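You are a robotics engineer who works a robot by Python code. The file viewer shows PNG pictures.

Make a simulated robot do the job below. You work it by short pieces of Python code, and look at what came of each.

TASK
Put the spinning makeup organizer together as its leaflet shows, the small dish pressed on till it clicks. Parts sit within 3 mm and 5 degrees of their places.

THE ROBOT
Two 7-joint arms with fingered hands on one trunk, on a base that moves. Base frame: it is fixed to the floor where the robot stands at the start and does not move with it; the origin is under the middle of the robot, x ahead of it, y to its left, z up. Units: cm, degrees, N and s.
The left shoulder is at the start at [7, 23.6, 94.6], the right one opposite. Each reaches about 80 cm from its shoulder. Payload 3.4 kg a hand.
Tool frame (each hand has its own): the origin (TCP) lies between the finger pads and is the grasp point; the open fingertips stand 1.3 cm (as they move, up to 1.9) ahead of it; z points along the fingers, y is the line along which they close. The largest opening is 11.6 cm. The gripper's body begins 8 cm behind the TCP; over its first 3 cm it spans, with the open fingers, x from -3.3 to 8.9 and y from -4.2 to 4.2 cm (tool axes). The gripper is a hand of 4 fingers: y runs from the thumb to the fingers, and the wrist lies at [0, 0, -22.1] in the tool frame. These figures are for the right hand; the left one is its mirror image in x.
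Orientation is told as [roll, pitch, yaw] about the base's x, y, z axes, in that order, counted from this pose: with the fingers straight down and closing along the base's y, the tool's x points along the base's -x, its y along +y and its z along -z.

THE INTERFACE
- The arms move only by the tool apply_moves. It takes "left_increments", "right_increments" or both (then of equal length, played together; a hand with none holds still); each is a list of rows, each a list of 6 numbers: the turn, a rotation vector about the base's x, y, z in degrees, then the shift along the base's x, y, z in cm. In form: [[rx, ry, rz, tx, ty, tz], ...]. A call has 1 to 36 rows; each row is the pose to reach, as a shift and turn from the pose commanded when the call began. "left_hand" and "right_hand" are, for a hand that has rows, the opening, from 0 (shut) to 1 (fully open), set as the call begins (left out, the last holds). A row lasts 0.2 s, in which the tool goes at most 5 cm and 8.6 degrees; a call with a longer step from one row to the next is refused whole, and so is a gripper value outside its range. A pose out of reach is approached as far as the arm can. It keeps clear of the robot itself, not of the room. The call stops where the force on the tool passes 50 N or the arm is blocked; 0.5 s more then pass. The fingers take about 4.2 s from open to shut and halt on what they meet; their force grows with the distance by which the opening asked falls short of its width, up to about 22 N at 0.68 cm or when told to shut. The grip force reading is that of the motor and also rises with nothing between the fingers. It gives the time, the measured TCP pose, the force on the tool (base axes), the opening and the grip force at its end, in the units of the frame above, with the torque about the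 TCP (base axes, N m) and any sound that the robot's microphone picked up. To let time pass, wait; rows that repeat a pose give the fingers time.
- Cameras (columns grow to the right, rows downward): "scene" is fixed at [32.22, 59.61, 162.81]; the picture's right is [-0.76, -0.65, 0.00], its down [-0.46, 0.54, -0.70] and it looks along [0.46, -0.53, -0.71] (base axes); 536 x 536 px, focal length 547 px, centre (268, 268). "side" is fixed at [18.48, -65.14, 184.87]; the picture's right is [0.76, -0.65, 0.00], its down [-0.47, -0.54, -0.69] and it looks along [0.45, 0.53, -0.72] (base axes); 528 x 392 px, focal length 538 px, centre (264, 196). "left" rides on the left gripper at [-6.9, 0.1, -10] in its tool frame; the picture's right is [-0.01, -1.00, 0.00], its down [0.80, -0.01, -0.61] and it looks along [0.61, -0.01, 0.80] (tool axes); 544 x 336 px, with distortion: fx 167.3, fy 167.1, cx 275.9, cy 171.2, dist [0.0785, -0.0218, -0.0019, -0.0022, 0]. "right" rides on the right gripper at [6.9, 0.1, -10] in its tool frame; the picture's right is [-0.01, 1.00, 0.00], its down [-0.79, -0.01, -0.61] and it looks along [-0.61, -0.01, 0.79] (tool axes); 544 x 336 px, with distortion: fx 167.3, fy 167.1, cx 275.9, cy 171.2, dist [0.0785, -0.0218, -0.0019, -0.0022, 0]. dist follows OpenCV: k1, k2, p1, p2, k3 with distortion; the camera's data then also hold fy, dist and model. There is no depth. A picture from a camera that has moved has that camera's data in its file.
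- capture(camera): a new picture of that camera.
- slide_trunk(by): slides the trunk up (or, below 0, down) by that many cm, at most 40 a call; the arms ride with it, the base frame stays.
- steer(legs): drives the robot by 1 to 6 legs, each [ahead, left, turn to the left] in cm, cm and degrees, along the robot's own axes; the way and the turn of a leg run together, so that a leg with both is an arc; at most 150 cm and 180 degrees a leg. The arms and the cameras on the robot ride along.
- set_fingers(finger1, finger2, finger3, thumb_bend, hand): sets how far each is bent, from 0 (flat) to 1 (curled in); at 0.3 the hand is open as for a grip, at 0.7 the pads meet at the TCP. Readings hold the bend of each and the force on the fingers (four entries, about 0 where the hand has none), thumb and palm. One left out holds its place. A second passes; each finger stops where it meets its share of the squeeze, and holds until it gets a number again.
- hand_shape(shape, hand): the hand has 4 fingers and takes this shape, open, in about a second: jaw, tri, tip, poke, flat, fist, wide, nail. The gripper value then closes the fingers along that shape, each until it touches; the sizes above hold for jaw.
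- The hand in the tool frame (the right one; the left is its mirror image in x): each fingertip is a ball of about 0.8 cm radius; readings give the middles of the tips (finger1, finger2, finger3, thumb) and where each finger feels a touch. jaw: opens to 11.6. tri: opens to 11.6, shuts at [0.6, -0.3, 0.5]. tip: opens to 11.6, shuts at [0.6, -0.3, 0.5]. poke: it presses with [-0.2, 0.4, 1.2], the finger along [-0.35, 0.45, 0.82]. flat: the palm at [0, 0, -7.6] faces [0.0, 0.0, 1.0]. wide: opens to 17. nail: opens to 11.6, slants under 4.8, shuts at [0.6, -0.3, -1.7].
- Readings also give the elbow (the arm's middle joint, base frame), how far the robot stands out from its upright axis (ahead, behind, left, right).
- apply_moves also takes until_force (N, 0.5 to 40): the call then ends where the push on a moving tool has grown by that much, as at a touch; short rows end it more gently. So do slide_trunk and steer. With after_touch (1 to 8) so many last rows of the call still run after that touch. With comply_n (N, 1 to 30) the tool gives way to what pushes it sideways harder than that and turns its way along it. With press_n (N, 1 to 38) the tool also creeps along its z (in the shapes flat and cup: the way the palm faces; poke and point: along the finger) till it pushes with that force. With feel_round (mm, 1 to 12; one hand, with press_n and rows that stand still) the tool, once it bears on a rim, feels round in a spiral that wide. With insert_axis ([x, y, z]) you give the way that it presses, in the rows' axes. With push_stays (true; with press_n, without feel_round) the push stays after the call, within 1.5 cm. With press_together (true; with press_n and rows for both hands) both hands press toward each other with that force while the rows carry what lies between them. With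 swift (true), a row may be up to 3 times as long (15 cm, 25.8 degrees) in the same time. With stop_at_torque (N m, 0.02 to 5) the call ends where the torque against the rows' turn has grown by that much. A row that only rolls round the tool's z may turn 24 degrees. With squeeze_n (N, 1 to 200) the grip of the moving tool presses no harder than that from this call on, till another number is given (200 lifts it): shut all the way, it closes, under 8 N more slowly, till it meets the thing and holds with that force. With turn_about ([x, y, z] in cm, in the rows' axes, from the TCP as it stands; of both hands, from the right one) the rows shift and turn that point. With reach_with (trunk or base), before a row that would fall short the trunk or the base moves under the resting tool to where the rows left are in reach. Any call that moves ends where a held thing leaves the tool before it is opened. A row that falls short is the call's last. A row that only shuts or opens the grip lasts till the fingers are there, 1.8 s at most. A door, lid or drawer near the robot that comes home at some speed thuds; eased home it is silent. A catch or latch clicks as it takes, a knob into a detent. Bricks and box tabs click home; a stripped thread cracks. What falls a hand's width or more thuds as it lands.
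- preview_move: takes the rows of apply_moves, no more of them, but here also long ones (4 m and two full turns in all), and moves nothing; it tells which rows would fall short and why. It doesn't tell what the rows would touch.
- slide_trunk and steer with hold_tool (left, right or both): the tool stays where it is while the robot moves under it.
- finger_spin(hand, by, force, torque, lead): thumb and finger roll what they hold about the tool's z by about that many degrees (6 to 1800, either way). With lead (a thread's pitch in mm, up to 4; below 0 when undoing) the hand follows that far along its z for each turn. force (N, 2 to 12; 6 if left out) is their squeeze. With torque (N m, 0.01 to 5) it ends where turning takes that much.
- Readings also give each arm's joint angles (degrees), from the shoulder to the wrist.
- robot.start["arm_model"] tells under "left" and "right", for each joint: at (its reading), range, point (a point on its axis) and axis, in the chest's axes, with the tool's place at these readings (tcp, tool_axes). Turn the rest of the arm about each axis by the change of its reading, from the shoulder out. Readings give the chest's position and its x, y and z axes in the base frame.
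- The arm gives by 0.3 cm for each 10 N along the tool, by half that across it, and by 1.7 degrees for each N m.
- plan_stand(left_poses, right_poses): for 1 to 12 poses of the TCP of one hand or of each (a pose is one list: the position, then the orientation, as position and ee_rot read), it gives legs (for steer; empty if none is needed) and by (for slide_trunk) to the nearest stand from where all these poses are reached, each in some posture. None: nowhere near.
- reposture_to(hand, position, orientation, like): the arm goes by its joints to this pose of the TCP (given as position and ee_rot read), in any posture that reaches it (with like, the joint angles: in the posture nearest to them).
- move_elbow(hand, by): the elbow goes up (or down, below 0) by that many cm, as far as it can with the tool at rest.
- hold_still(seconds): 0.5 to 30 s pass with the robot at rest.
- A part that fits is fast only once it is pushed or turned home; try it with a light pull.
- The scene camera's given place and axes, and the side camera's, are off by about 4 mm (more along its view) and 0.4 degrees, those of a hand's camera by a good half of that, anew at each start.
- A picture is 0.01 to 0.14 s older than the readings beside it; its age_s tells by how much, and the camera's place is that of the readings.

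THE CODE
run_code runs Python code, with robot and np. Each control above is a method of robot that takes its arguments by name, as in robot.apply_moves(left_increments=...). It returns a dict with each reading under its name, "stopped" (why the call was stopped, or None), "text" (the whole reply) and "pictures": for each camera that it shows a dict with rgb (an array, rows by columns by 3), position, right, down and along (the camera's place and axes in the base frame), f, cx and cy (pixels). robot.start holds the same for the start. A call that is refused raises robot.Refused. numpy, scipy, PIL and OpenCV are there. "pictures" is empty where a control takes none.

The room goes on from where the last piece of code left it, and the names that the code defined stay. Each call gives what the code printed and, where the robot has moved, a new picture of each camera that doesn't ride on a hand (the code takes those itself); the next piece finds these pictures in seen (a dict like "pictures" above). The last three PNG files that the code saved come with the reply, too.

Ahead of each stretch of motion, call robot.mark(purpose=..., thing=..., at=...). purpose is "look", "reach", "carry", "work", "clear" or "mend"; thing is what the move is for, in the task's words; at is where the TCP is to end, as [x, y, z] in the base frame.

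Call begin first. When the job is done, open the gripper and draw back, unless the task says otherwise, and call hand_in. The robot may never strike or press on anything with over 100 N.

Request:
begin()

```text
The code runs in /workdir/runs/start0.
time_s: 0.0
left_position: [36.62, 18.68, 111.94]
left_ee_rot: [0.0, 0.2, 0.1]
left_force: [0.9, 0.7, 0.0]
left_torque: [0.02, -0.02, 0.01]
left_width: 11.59
left_finger_force: 0.0
left_shape: jaw
left_bend: [0.3, 0.3, 0.3, 0.3]
left_finger forces: [0.0, 0.0, 0.1, 0.0, 0.1, 0.0]
left_fingertips: [[-1.87, 6.57, 0.53], [1.84, 6.61, 0.41], [1.96, -6.62, 0.51], [-1.93, -6.64, 0.53]]
left_joint angles: [166.6, 26.3, -128.4, 74.0, -29.8, 115.2, -52.3]
left_elbow: [14.77, 33.96, 119.11]
right_position: [41.94, -21.61, 110.19]
right_ee_rot: [0.0, 0.1, 0.1]
right_force: [0.1, -0.9, -0.2]
right_torque: [-0.01, -0.01, 0.04]
right_width: 11.58
right_finger_force: 0.0
right_shape: jaw
right_bend: [0.3, 0.3, 0.3, 0.3]
right_finger forces: [0.1, 0.0, 0.1, 0.0, 0.0, 0.0]
right_fingertips: [[1.96, 6.64, 0.56], [-1.87, 6.57, 0.48], [-1.89, -6.56, 0.46], [1.9, -6.64, 0.45]]
right_joint angles: [157.7, 27.3, -126.8, 66.9, -38.2, 115.2, 121.5]
right_elbow: [18.34, -34.13, 117.46]
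trunk travel left (down, up): [-45.3, 48.7]
robot x, y, heading: [-0.13, 0.24, 0.2]
stands out: [46.9, 26.3, 41.5, 41.8]
chest position: [0.18, -0.02, 94.64]
chest axes: [[1.0, 0.0, -0.002], [0.0, 1.0, 0.0001], [0.002, -0.0001, 1.0]]
at 0 s; pictures: scene, side
```

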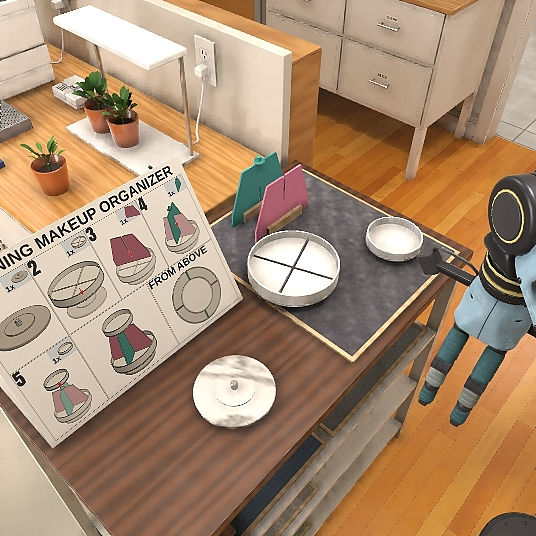

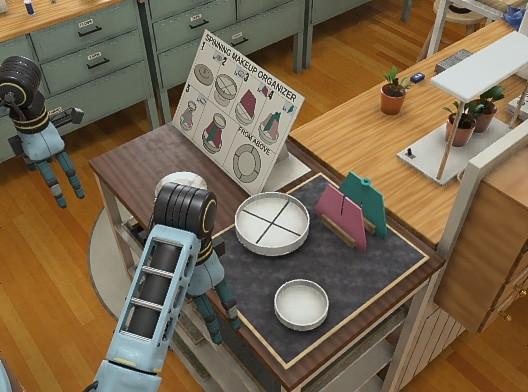

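```python
from PIL import Image
import cv2
print(robot.start.keys())
P={}
for c in ['scene','side','left','right']:
    r=robot.capture(camera=c)
    P[c]=r['pictures'][c]
    print(c,{k:v for k,v in P[c].items() if k!='rgb'})
def crop(p,box,s,name):
    im=Image.fromarray(p['rgb'] if isinstance(p,dict) else p).crop(box)
    im=im.resize((int(im.width*s),int(im.height*s)),Image.LANCZOS); im.save(name)
crop(P['scene'],(0,150,260,450),4,'a.png')
crop(P['left'],(0,0,544,336),2,'b.png')
crop(P['right'],(0,0,544,336),2,'c.png')
print(robot.start['arm_model'])
```

```text
dict_keys(['stopped', 'text', 'time_s', 'left_position', 'left_ee_rot', 'left_force', 'left_torque', 'left_width', 'left_finger_force', 'left_shape', 'left_bend', 'left_finger forces', 'left_fingertips', 'left_joint angles', 'left_elbow', 'right_position', 'right_ee_rot', 'right_force', 'right_torque', 'right_width', 'right_finger_force', 'right_shape', 'right_bend', 'right_finger forces', 'right_fingertips', 'right_joint angles', 'right_elbow', 'trunk travel left (down, up)', 'robot x, y, heading', 'stands out', 'chest position', 'chest axes', 'pictures', 'arm_model'])
scene {'position': array([ 32.22,  59.61, 162.81]), 'right': array([-0.7595, -0.6505,  0.    ]), 'down': array([-0.464 ,  0.5418, -0.7008]), 'along': array([ 0.4559, -0.5323, -0.7133]), 'f': 547.4, 'cx': 268.0, 'cy': 268.0, 'age_s': 0.066}
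side {'position': array([ 18.48, -65.14, 184.87]), 'right': array([ 0.7575, -0.6528,  0.    ]), 'down': array([-0.4694, -0.5447, -0.695 ]), 'along': array([ 0.4537,  0.5265, -0.719 ]), 'f': 538.5, 'cx': 264.0, 'cy': 196.0, 'age_s': 0.104}
left {'position': array([ 43.55,  18.85, 122.02]), 'right': array([ 9.6e-03, -1.0e+00,  1.0e-04]), 'down': array([-0.7945, -0.0076,  0.6072]), 'along': array([-0.6072, -0.0059, -0.7945]), 'f': 167.3, 'cx': 275.9, 'cy': 171.2, 'fy': 167.1, 'dist': array([ 0.0785, -0.0218, -0.0019, -0.0022,  0.    ]), 'model': 'radial', 'age_s': 0.021}
right {'position': array([ 35.05, -21.68, 120.2 ]), 'right': array([ 8.2e-03,  1.0e+00, -8.0e-04]), 'down': array([ 0.7941, -0.0061,  0.6078]), 'along': array([ 0.6077, -0.0056, -0.7941]), 'f': 167.3, 'cx': 275.9, 'cy': 171.2, 'fy': 167.1, 'dist': array([ 0.0785, -0.0218, -0.0019, -0.0022,  0.    ]), 'model': 'radial', 'age_s': 0.045}
{'left': {'at': [166.6, 26.27, -128.43, 73.99, -29.8, 115.18, -52.26], 'range': [[-66.0, 170.0], [-23.0, 147.0], [-147.0, 147.0], [2.0, 144.0], [-164.0, 164.0], [-115.0, 115.0], [-172.0, 172.0]], 'point': [[6.81, 16.93, 0.02], [6.81, 23.62, 0.02], [8.5, 27.25, 7.18], [14.4, 33.71, 24.45], [21.37, 30.11, 30.85], [36.12, 18.7, 39.68], [36.14, 18.69, 34.18]], 'axis': [[0.0, -1.0, 0.0001], [-0.9733, 0.0, 0.2297], [-0.206, -0.4427, -0.8727], [0.6993, 0.5573, -0.4477], [-0.7148, 0.5532, -0.4278], [0.6114, 0.7913, 0.0017], [-0.0031, 0.0003, 1.0]], 'slides': [False, False, False, False, False, False, False], 'tcp': [36.19, 18.69, 17.54], 'tool_axes': [[-1.0, -0.0009, -0.0031], [-0.0009, 1.0, -0.0003], [0.0031, -0.0003, -1.0]]}, 'right': {'at': [157.66, 27.34, -126.81, 66.88, -38.21, 115.17, 121.53], 'range': [[-66.0, 170.0], [-23.0, 147.0], [-147.0, 147.0], [2.0, 144.0], [-164.0, 164.0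], [-115.0, 115.0], [-172.0, 172.0]], 'point': [[6.81, -16.91, 0.02], [6.81, -23.6, 0.02], [9.56, -27.37, 6.77], [17.98, -34.12, 22.84], [25.57, -31.53, 29.04], [41.45, -21.75, 37.86], [41.47, -21.75, 32.36]], 'axis': [[0.0, -1.0, 0.0001], [0.9257, 0.0, -0.3782], [0.3359, -0.4592, 0.8224], [-0.6371, 0.5323, 0.5574], [0.7699, 0.4738, 0.4275], [-0.5232, 0.8522, -0.0022], [0.0032, -0.0007, -1.0]], 'slides': [False, False, False, False, False, False, False], 'tcp': [41.53, -21.77, 15.72], 'tool_axes': [[-1.0, -0.0004, -0.0032], [-0.0004, 1.0, -0.0007], [0.0032, -0.0007, -1.0]]}}
at 0 s; pictures: a.png, b.png, c.png
```

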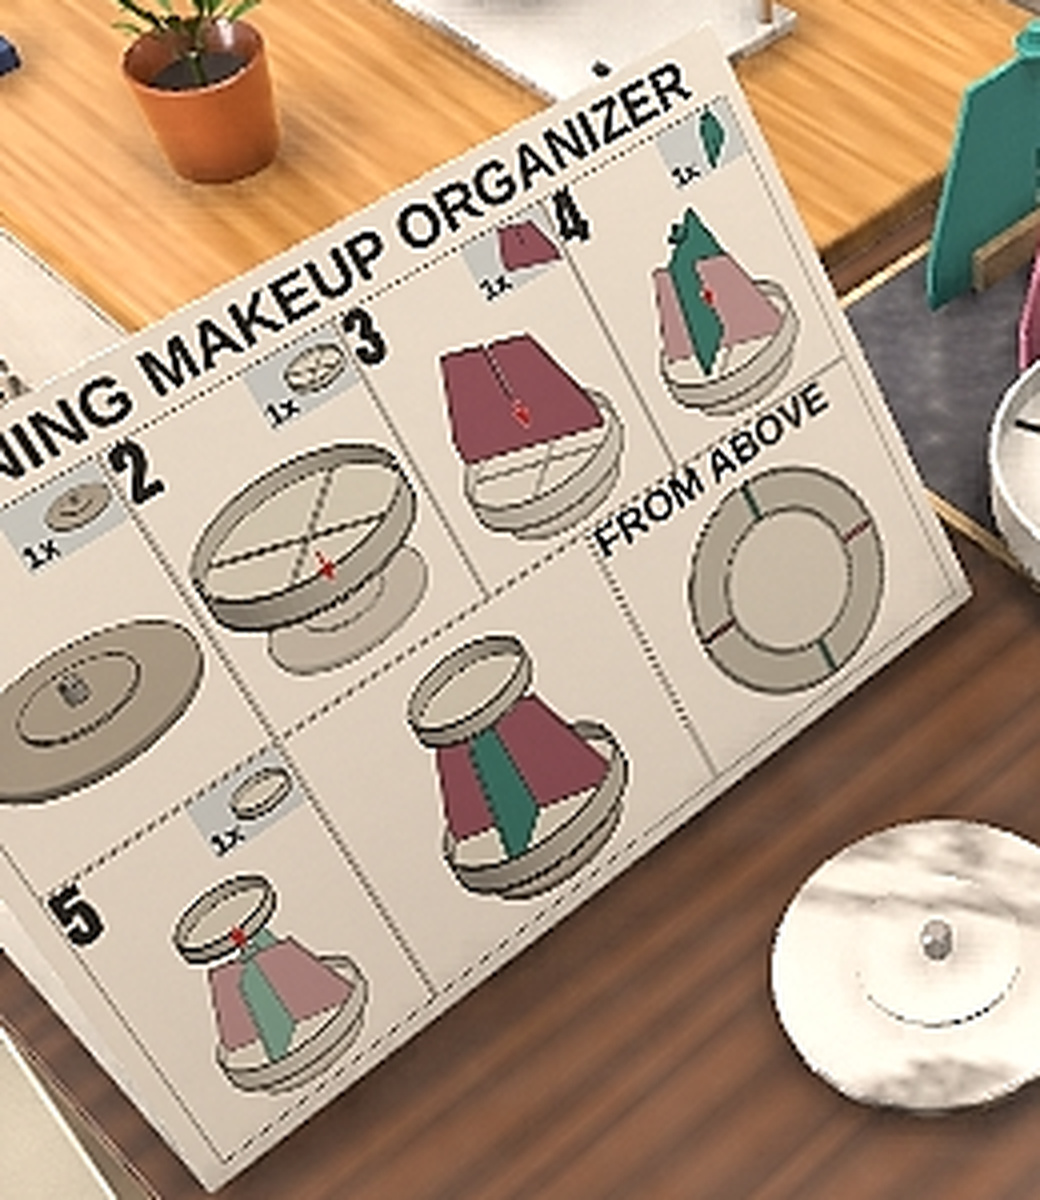

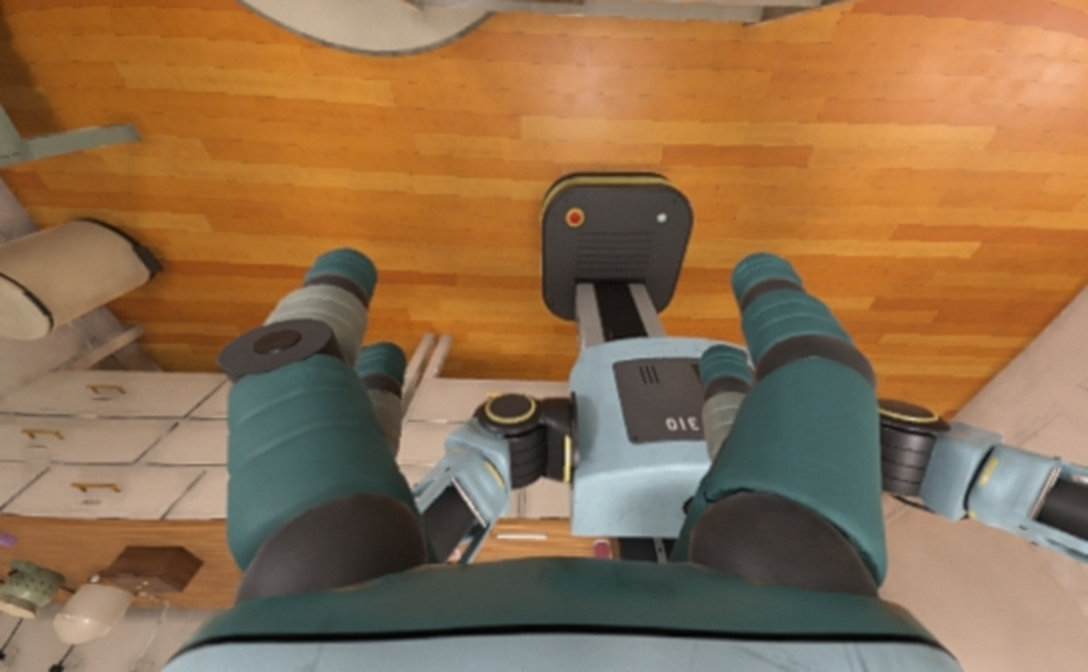

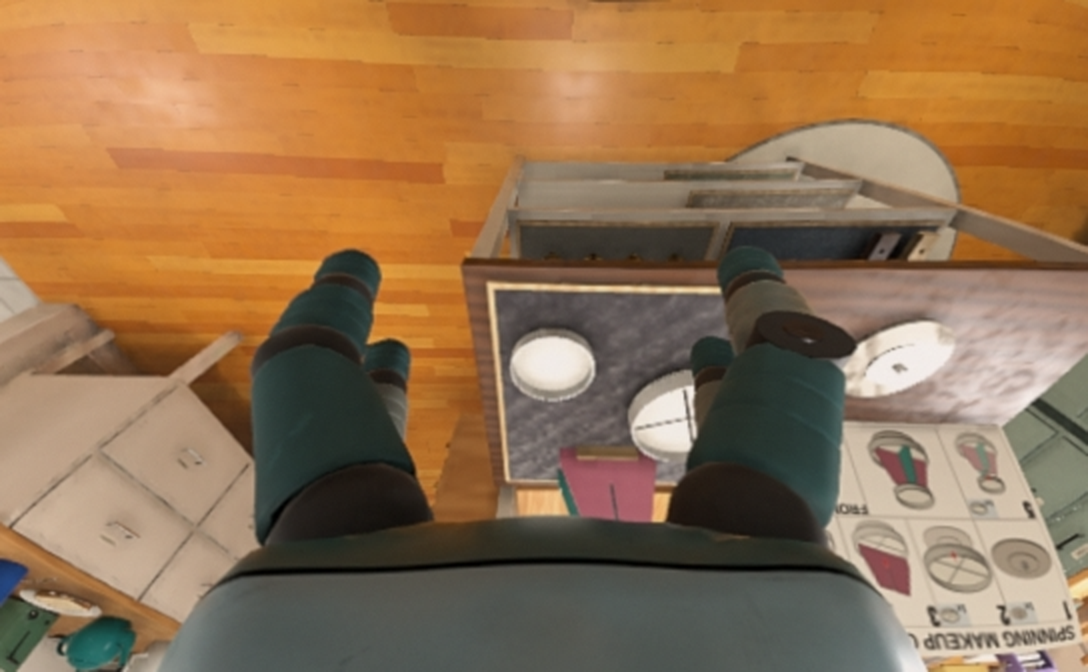

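```python
crop(P['scene'],(215,140,435,320),5,'a.png')
crop(P['side'],(220,160,400,340),6,'b.png')
crop(P['side'],(150,20,320,220),5,'c.png')
```

```text
at 0 s; pictures: a.png, b.png, c.png
```

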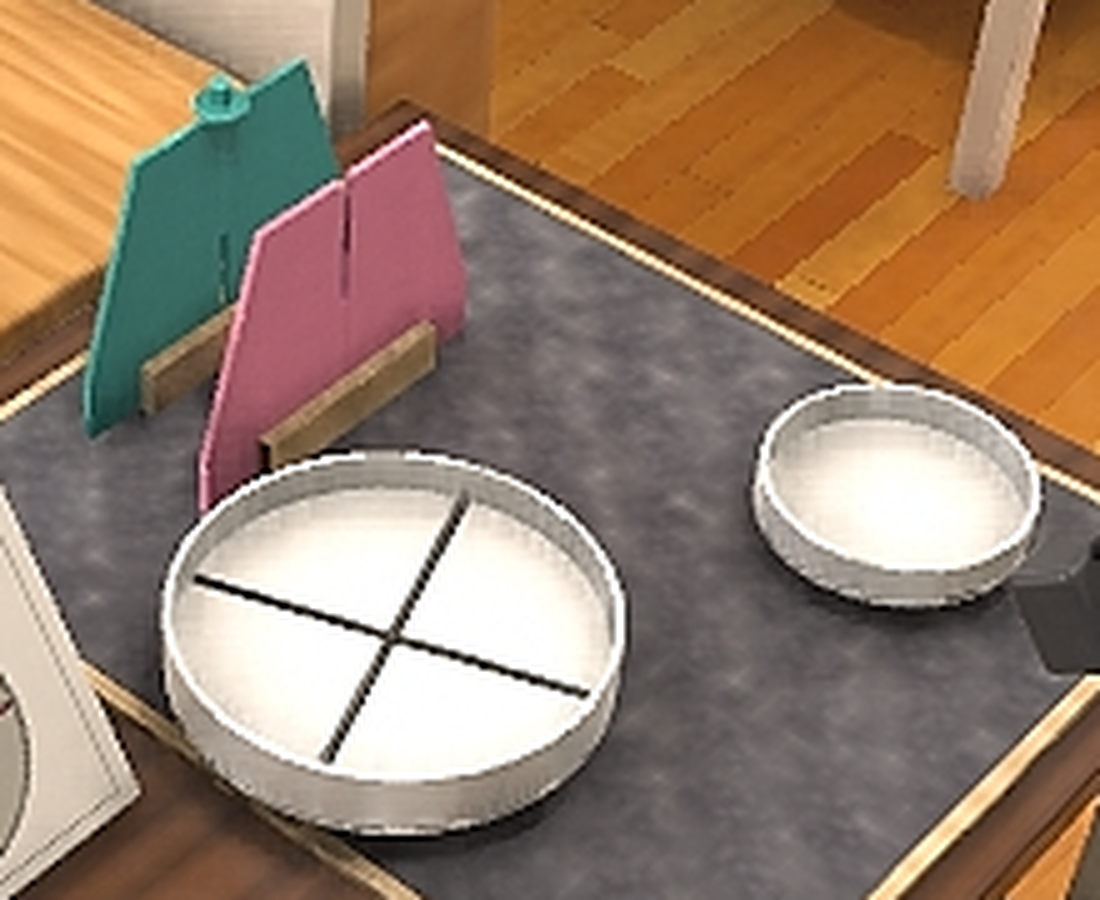

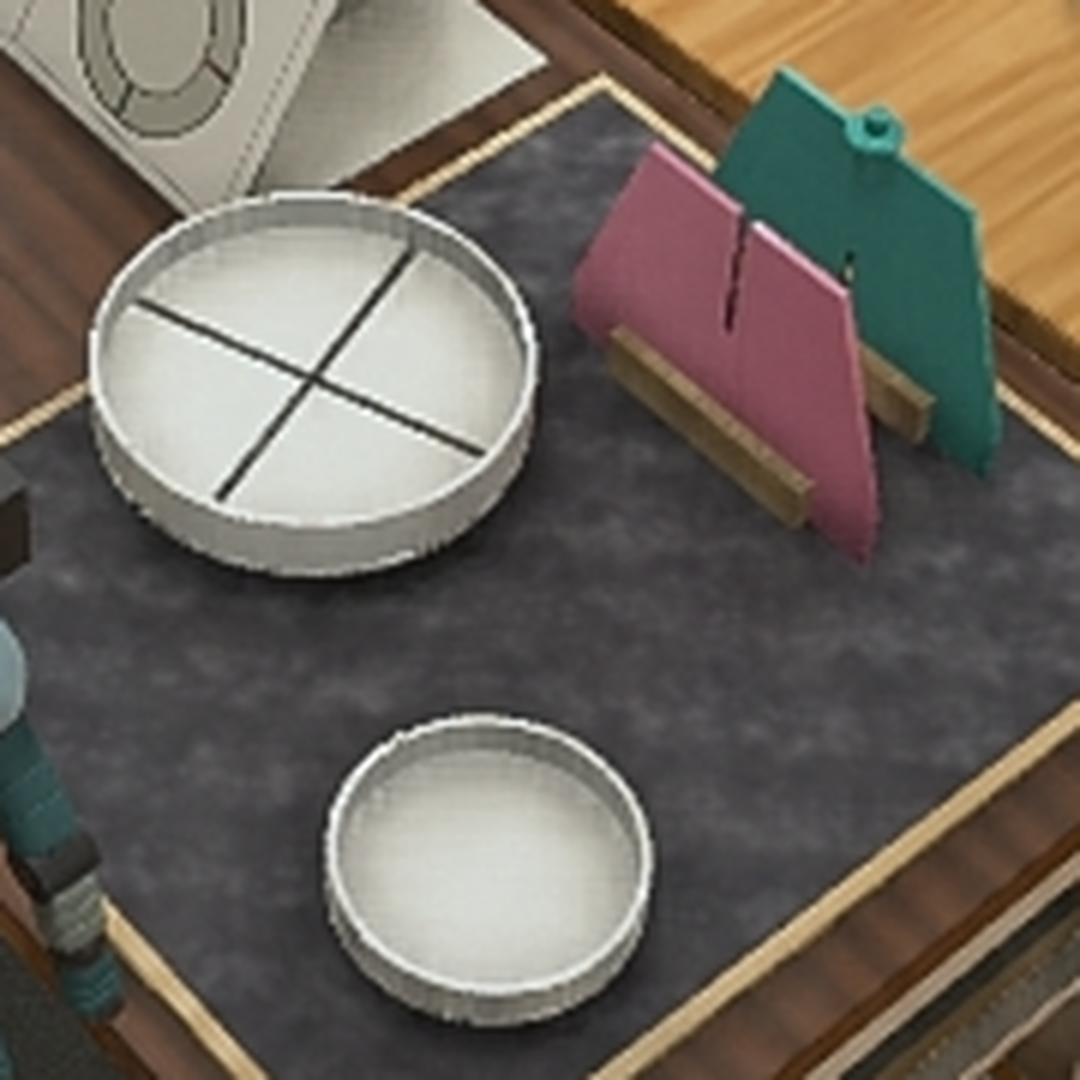

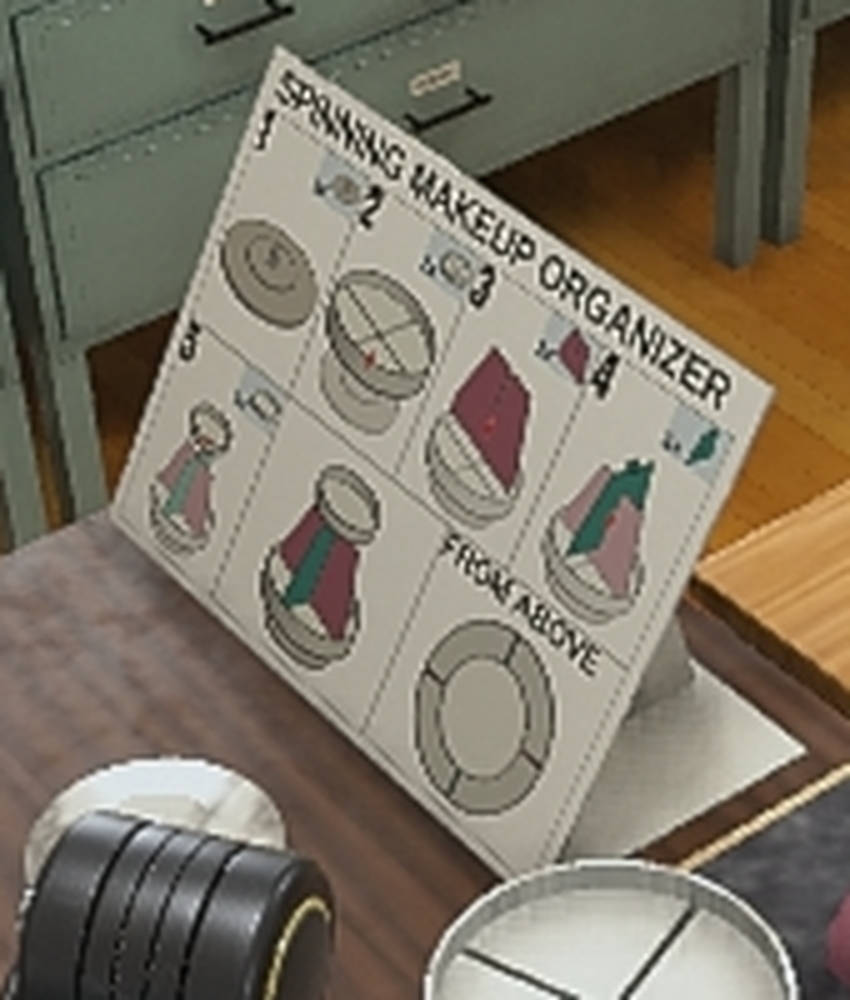

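```python
from scipy.spatial.transform import Rotation as Rot
from scipy.optimize import least_squares
np.set_printoptions(precision=2,suppress=True,linewidth=160)
def ray(p,uv):
    u,v=uv
    if 'dist' in p:
        K=np.array([[p['f'],0,p['cx']],[0,p['fy'],p['cy']],[0,0,1]])
        xy=cv2.undistortPointsIter(np.array([[[u,v]]],float),K,np.array(p['dist'],float),None,None,(3,100,1e-9))[0,0]
    else:
        xy=np.array([(u-p['cx'])/p['f'],(v-p['cy'])/p['f']])
    d=np.array(p['along'])+xy[0]*np.array(p['right'])+xy[1]*np.array(p['down'])
    return np.array(p['position'],float),d/np.linalg.norm(d)
def proj(p,X):
    X=np.atleast_2d(np.array(X,float))-np.array(p['position'])
    z=X@np.array(p['along']); x=X@np.array(p['right'])/z; y=X@np.array(p['down'])/z
    if 'dist' in p:
        k1,k2,p1,p2,k3=p['dist']; r2=x*x+y*y; k=1+k1*r2+k2*r2**2+k3*r2**3
        x,y=x*k+2*p1*x*y+p2*(r2+2*x*x), y*k+p1*(r2+2*y*y)+2*p2*x*y
        return np.c_[p['cx']+p['f']*x,p['cy']+p['fy']*y]
    return np.c_[p['cx']+p['f']*x,p['cy']+p['f']*y]
def tri(*obs):
    A=np.zeros((3,3));b=np.zeros(3);R=[]
    for p,uv in obs:
        o,d=ray(p,uv);M=np.eye(3)-np.outer(d,d);A+=M;b+=M@o;R.append((o,M))
    X=np.linalg.solve(A,b)
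    return X,[round(float(np.linalg.norm(M@(X-o))),2) for o,M in R]
def onz(p,uv,z):
    o,d=ray(p,uv);return o+d*(z-o[2])/d[2]
sc=lambda x,y:(215+x/5,140+y/5)
sd=lambda x,y:(220+x/6,160+y/6)
pts={'cross':((394,637),(315,377)),
'g1':((195,578),(412,251)),'g2':((590,694),(219,498)),'g3':((466,496),(484,455)),'g4':((327,762),(137,300)),
'pinkTL':((259,231),(655,144)),'pinkTR':((427,122),(847,291)),'pinkslot':((345,177),(750,219)),'slotbot':((345,296),(730,329)),
'greenTL':((135,160),(783,67)),'greenTR':((302,59),(974,209)),'peg':((221,82),(878,113))}
for k,(a,b) in pts.items():
    print(k,*tri((P['scene'],sc(*a)),(P['side'],sd(*b))))
crop(P['scene'],(185,345,285,435),10,'a.png')
crop(P['right'],(230,120,500,280),4,'b.png')
```

```text
cross [76.98 -0.89 86.09] [0.46, 0.46]
g1 [84.91  1.8  86.11] [0.61, 0.61]
g2 [69.55 -3.36 86.26] [0.18, 0.18]
g3 [79.25 -8.61 86.64] [0.66, 0.66]
g4 [73.99  6.58 86.96] [0.71, 0.71]
pinkTL [89.17 -7.   96.24] [0.52, 0.52]
pinkTR [ 88.83 -17.26  96.28] [0.41, 0.41]
pinkslot [ 89.03 -12.19  96.12] [0.47, 0.47]
slotbot [ 88.86 -12.22  90.02] [0.51, 0.51]
greenTL [96.13 -7.28 96.28] [0.5, 0.5]
greenTR [ 95.82 -17.48  96.2 ] [0.43, 0.43]
peg [ 95.86 -12.34  97.59] [0.49, 0.49]
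at 0 s; pictures: a.png, b.png
```

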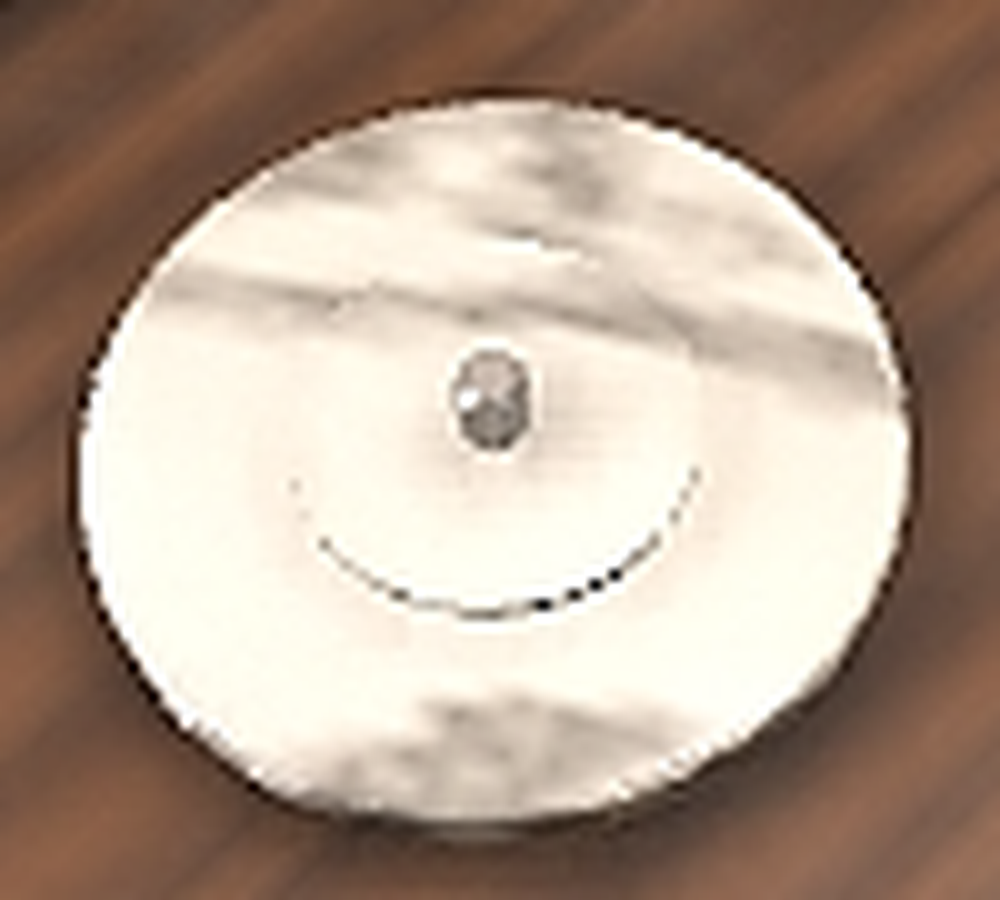

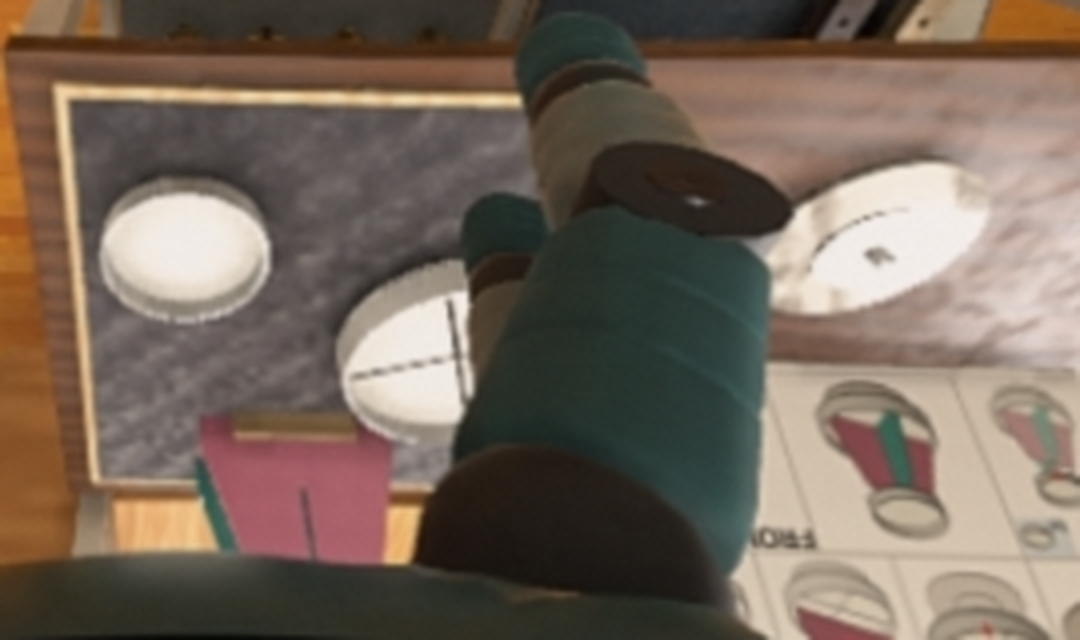

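```python
from PIL import ImageDraw
def view(p,box,s,name,marks=None,lines=None,grid=10):
    im=Image.fromarray(p['rgb']).crop(box)
    im=im.resize((int(im.width*s),int(im.height*s)),Image.BICUBIC)
    d=ImageDraw.Draw(im)
    if grid:
        for x in range((box[0]//grid+1)*grid,box[2],grid):
            d.line([((x-box[0])*s,0),((x-box[0])*s,8)],fill=(255,255,0)); 
            if (x//grid)%2==0: d.text(((x-box[0])*s+2,8),str(x),fill=(255,255,0))
        for y in range((box[1]//grid+1)*grid,box[3],grid):
            d.line([(0,(y-box[1])*s),(8,(y-box[1])*s)],fill=(255,255,0)); 
            if (y//grid)%2==0: d.text((10,(y-box[1])*s-4),str(y),fill=(255,255,0))
    if marks is not None:
        for u,v in proj(p,marks):
            x=(u-box[0])*s;y=(v-box[1])*s
            d.ellipse([x-1.5,y-1.5,x+1.5,y+1.5],fill=(255,0,0))
    if lines is not None:
        for L in lines:
            q=(proj(p,L)-np.array(box[:2]))*s
            d.line([tuple(a) for a in q],fill=(255,0,0),width=1)
    im.save(name); return im
view(P['scene'],(200,140,536,440),3.5,'a.png')
view(P['side'],(170,150,460,392),4,'b.png')
view(P['side'],(0,40,240,260),4,'c.png')
```

```text
at 0 s; pictures: a.png, b.png, c.png
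```

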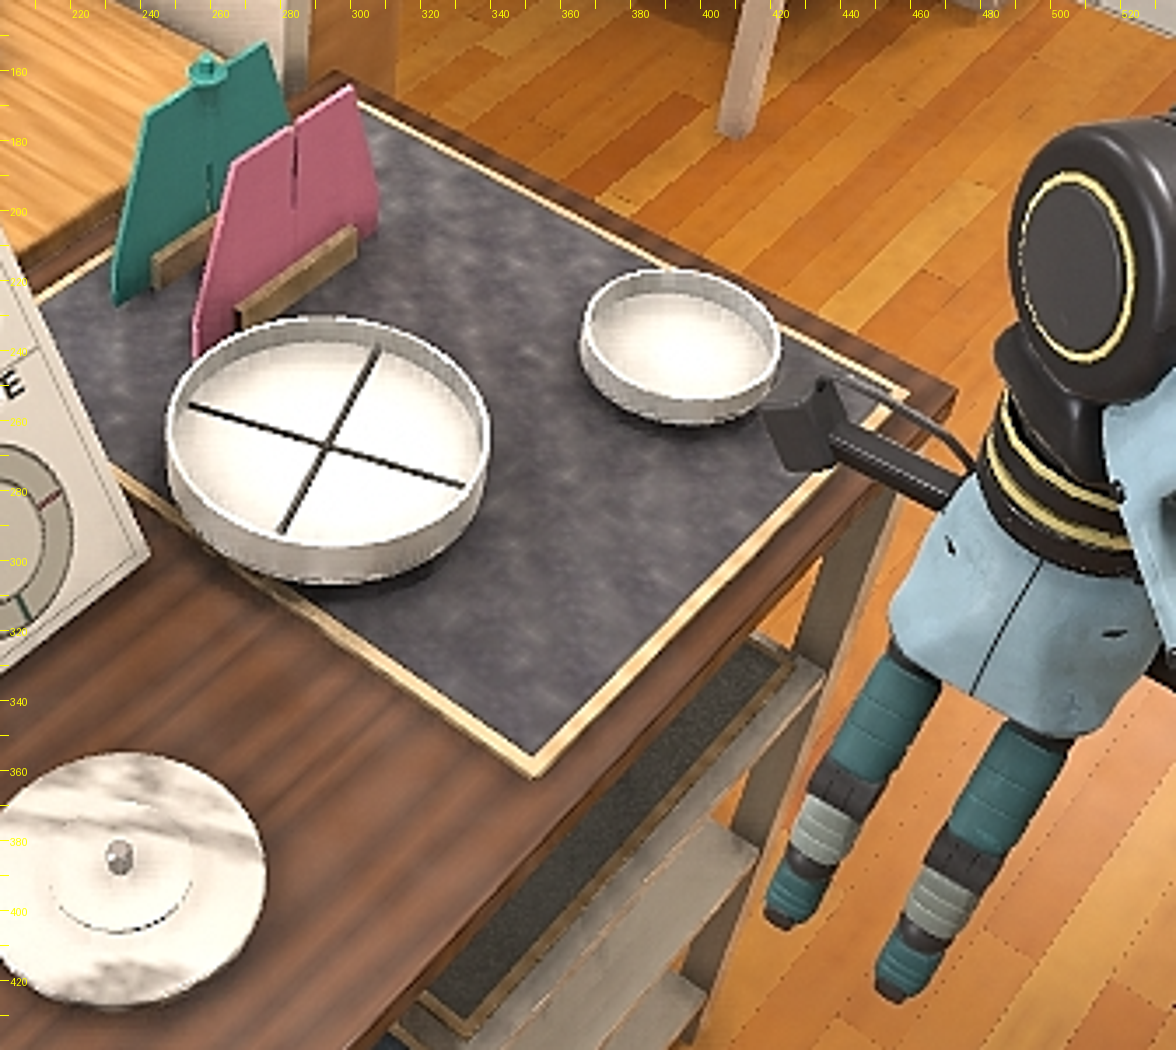

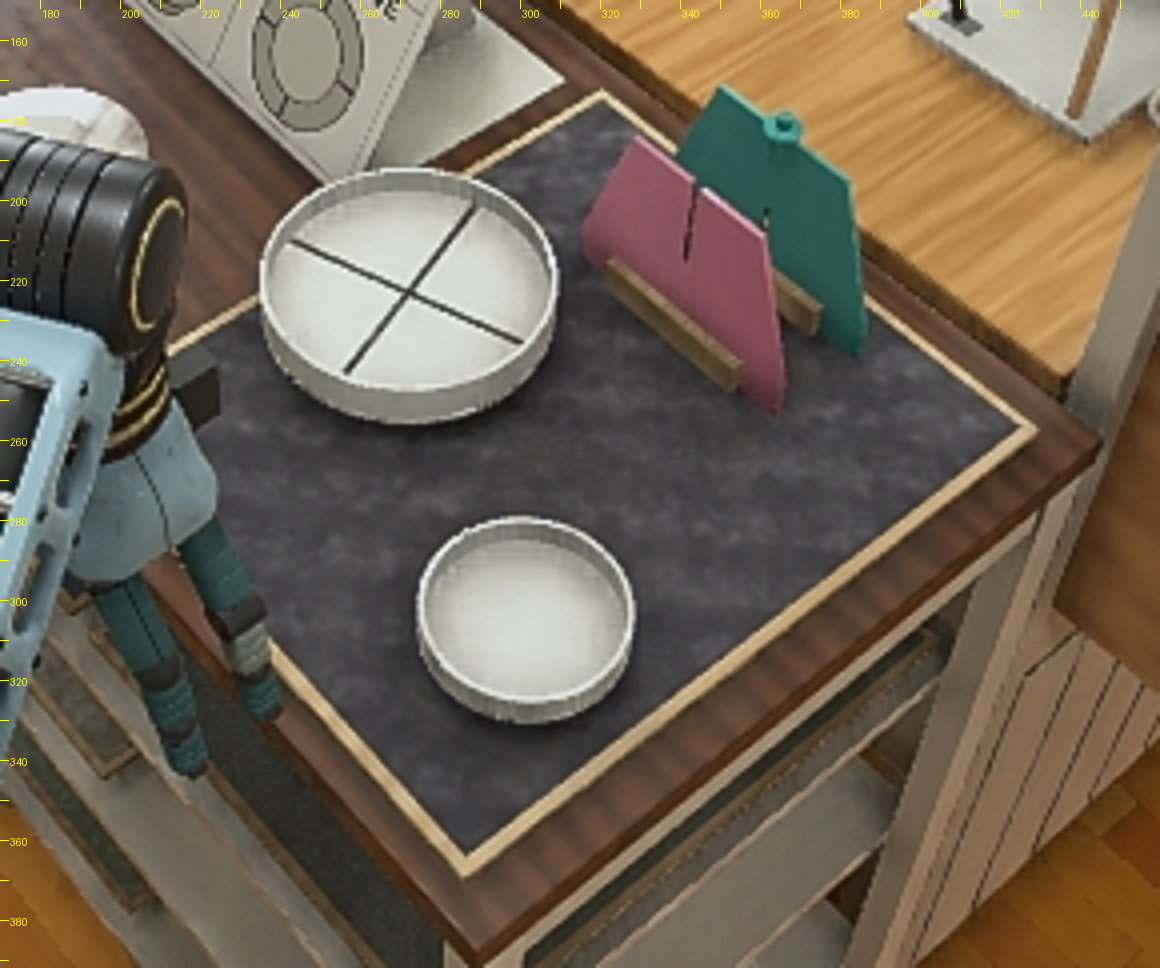

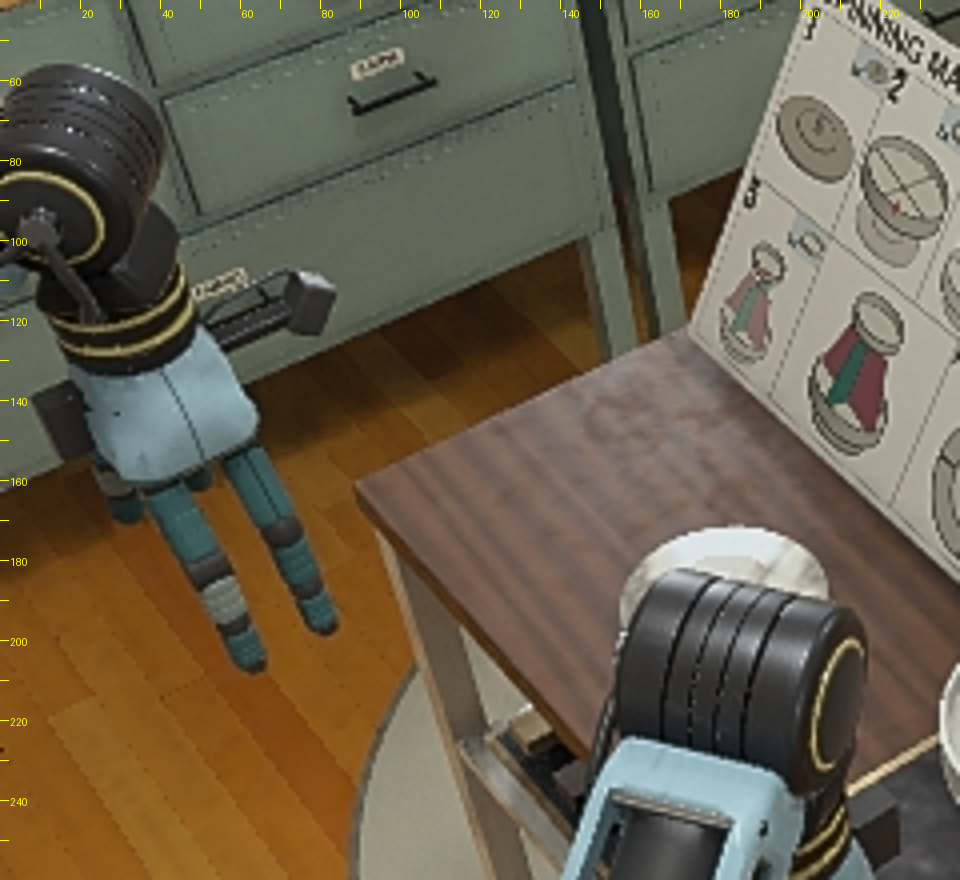

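```python
R0=np.array([[-1,0,0],[0,1,0],[0,0,-1.]])
def Rm(rpy): return Rot.from_euler('xyz',rpy,degrees=True).as_matrix()@R0
def tips(r,h):
    return np.array(r[h+'_position'])+np.array(r[h+'_fingertips'])@Rm(r[h+'_ee_rot']).T
S=robot.start
T=np.vstack([tips(S,'left'),tips(S,'right'),P['left']['position'],P['right']['position']])
view(P['scene'],(400,230,500,440),5,'a.png',marks=T)
im1=view(P['side'],(0,90,110,220),6,'b.png',marks=T)
im2=view(P['side'],(170,230,260,360),6,'c.png',marks=T)
im=Image.new('RGB',(im1.width+im2.width,im1.height));im.paste(im1,(0,0));im.paste(im2,(im1.width,0));im.save('b.png')
view(P['right'],(225,120,365,270),7,'c.png')
a=lambda x,y:(200+x/3.5,140+y/3.5); b=lambda x,y:(170+x/4,150+y/4); c=lambda x,y:(230+x/4,120+y/4)
print(tri((P['scene'],a(910,392)),(P['side'],b(466,877)),(P['right'],c(53,84))))
print(tri((P['scene'],a(958,388)),(P['side'],b(478,952)),(P['right'],c(8,51))))
print(tri((P['scene'],a(334,70)),(P['side'],b(1102,440))))
print(tri((P['side'],b(1038,430)),(P['right'],c(92,487))))
print('peg',tri((P['scene'],(185+49.3,345+37.5)),(P['right'],c(884,260))))
```

```text
(array([ 55.01, -30.01,  82.47]), [0.73, 0.22, 0.53])
(array([ 53.14, -32.88,  81.73]), [0.79, 0.28, 0.56])
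(array([102.81, -34.07,  82.28]), [0.56, 0.56])
(array([ 99.15, -31.5 ,  83.19]), [0.07, 0.07])
peg (array([68.19, 25.58, 84.86]), [0.74, 0.74])
at 0 s; pictures: a.png, b.png, c.png
```

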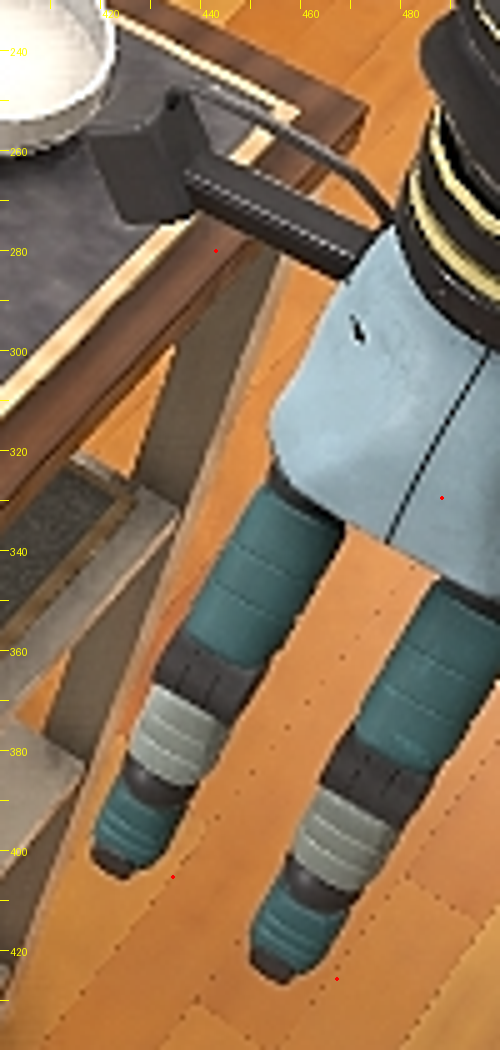

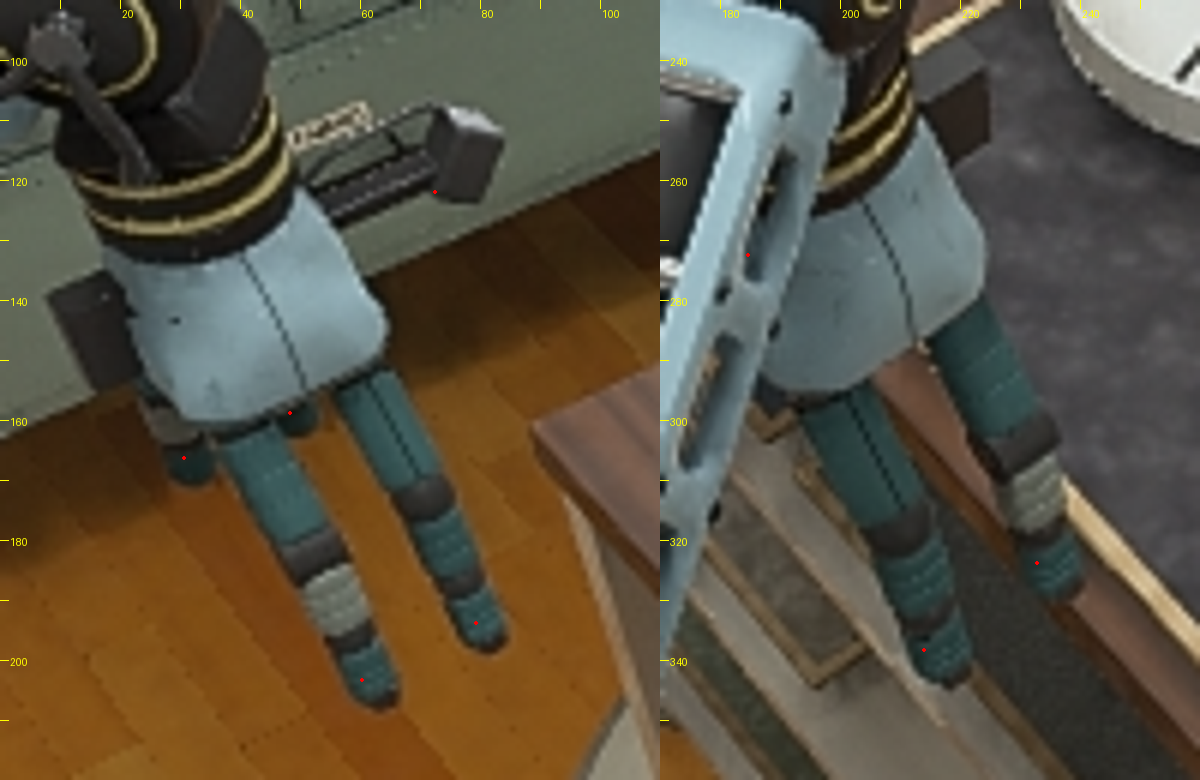

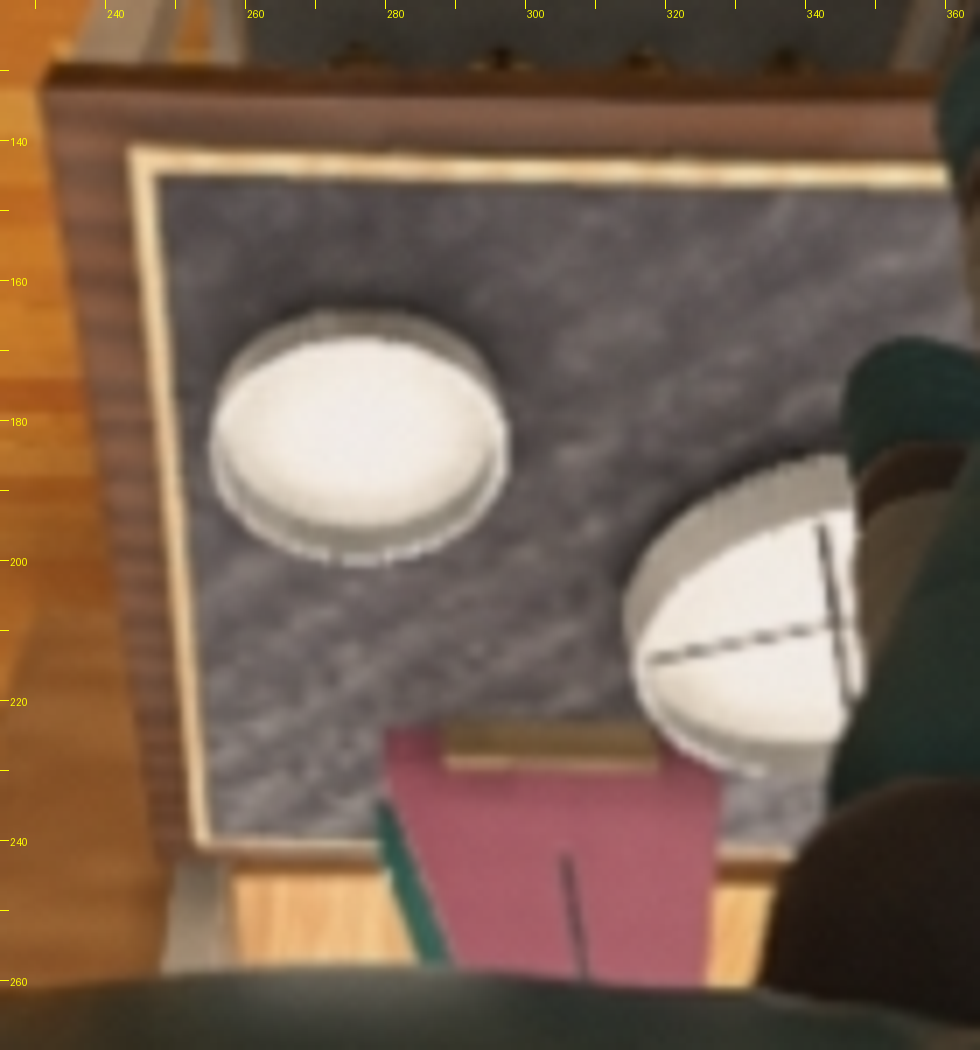

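```python
def corr(p,d):
    # d: 6 params in camera axes: shift(cm), rotvec(deg)
    B=np.array([p['right'],p['down'],p['along']],float).T
    u,s,vt=np.linalg.svd(B);B=u@vt
    B2=B@Rot.from_rotvec(np.array(d[3:]),degrees=True).as_matrix()
    q=dict(p);q['position']=np.array(p['position'])+B@np.array(d[:3]);q['right'],q['down'],q['along']=B2.T
    return q
IM={'scene':('scene',P['scene']),'side':('side',P['side']),'r0':('right',P['right'])}
OBS=[]
for k,(a_,b_) in pts.items():
    if k in('g2','g4'): continue
    OBS+= [(k,'scene',sc(*a_),.5),(k,'side',sd(*b_),.5)]
e=lambda x,y:(225+x/7,120+y/7)
OBS+=[('mat1','scene',a(910,392),.7),('mat1','side',b(466,877),.7),('mat1','r0',e(128,147),.7),
('tab1','scene',a(958,388),.8),('tab1','side',b(478,952),1),('tab1','r0',e(42,88),1),
('tab2','scene',a(334,70),1),('tab2','side',b(1102,440),1),
('mat2','side',b(1038,430),.7),('mat2','r0',e(196,848),.7),
('slotbot','r0',e(566,853),.7),('cross','r0',e(836,627),.6),('g3','r0',e(648,661),1),
('bpeg','scene',(234.3,382.5),.7),('bpeg','r0',c(884,260),1)]
KNOWN={}
for i in range(8): KNOWN['t%d'%i]=T[i]
print(proj(P['scene'],T[:4]),proj(P['side'],T[:8]),proj(P['right'],T[4:8]))
view(P['right'],(130,110,230,210),6,'a.png',marks=T[4:8]);view(P['right'],(320,110,420,210),6,'b.png',marks=T[4:8])
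```

```text
[[434.63 405.38]
 [467.32 425.9 ]
 [520.31 346.99]
 [488.44 329.7 ]] [[ 48.27 158.8 ]
 [ 30.59 166.34]
 [ 60.27 203.41]
 [ 79.33 193.86]
 [165.72 284.76]
 [184.73 272.54]
 [232.8  323.85]
 [213.92 338.32]] [[378.04 132.38]
 [359.74 177.71]
 [196.14 179.26]
 [177.03 135.64]]
at 0 s; pictures: a.png, b.png
```

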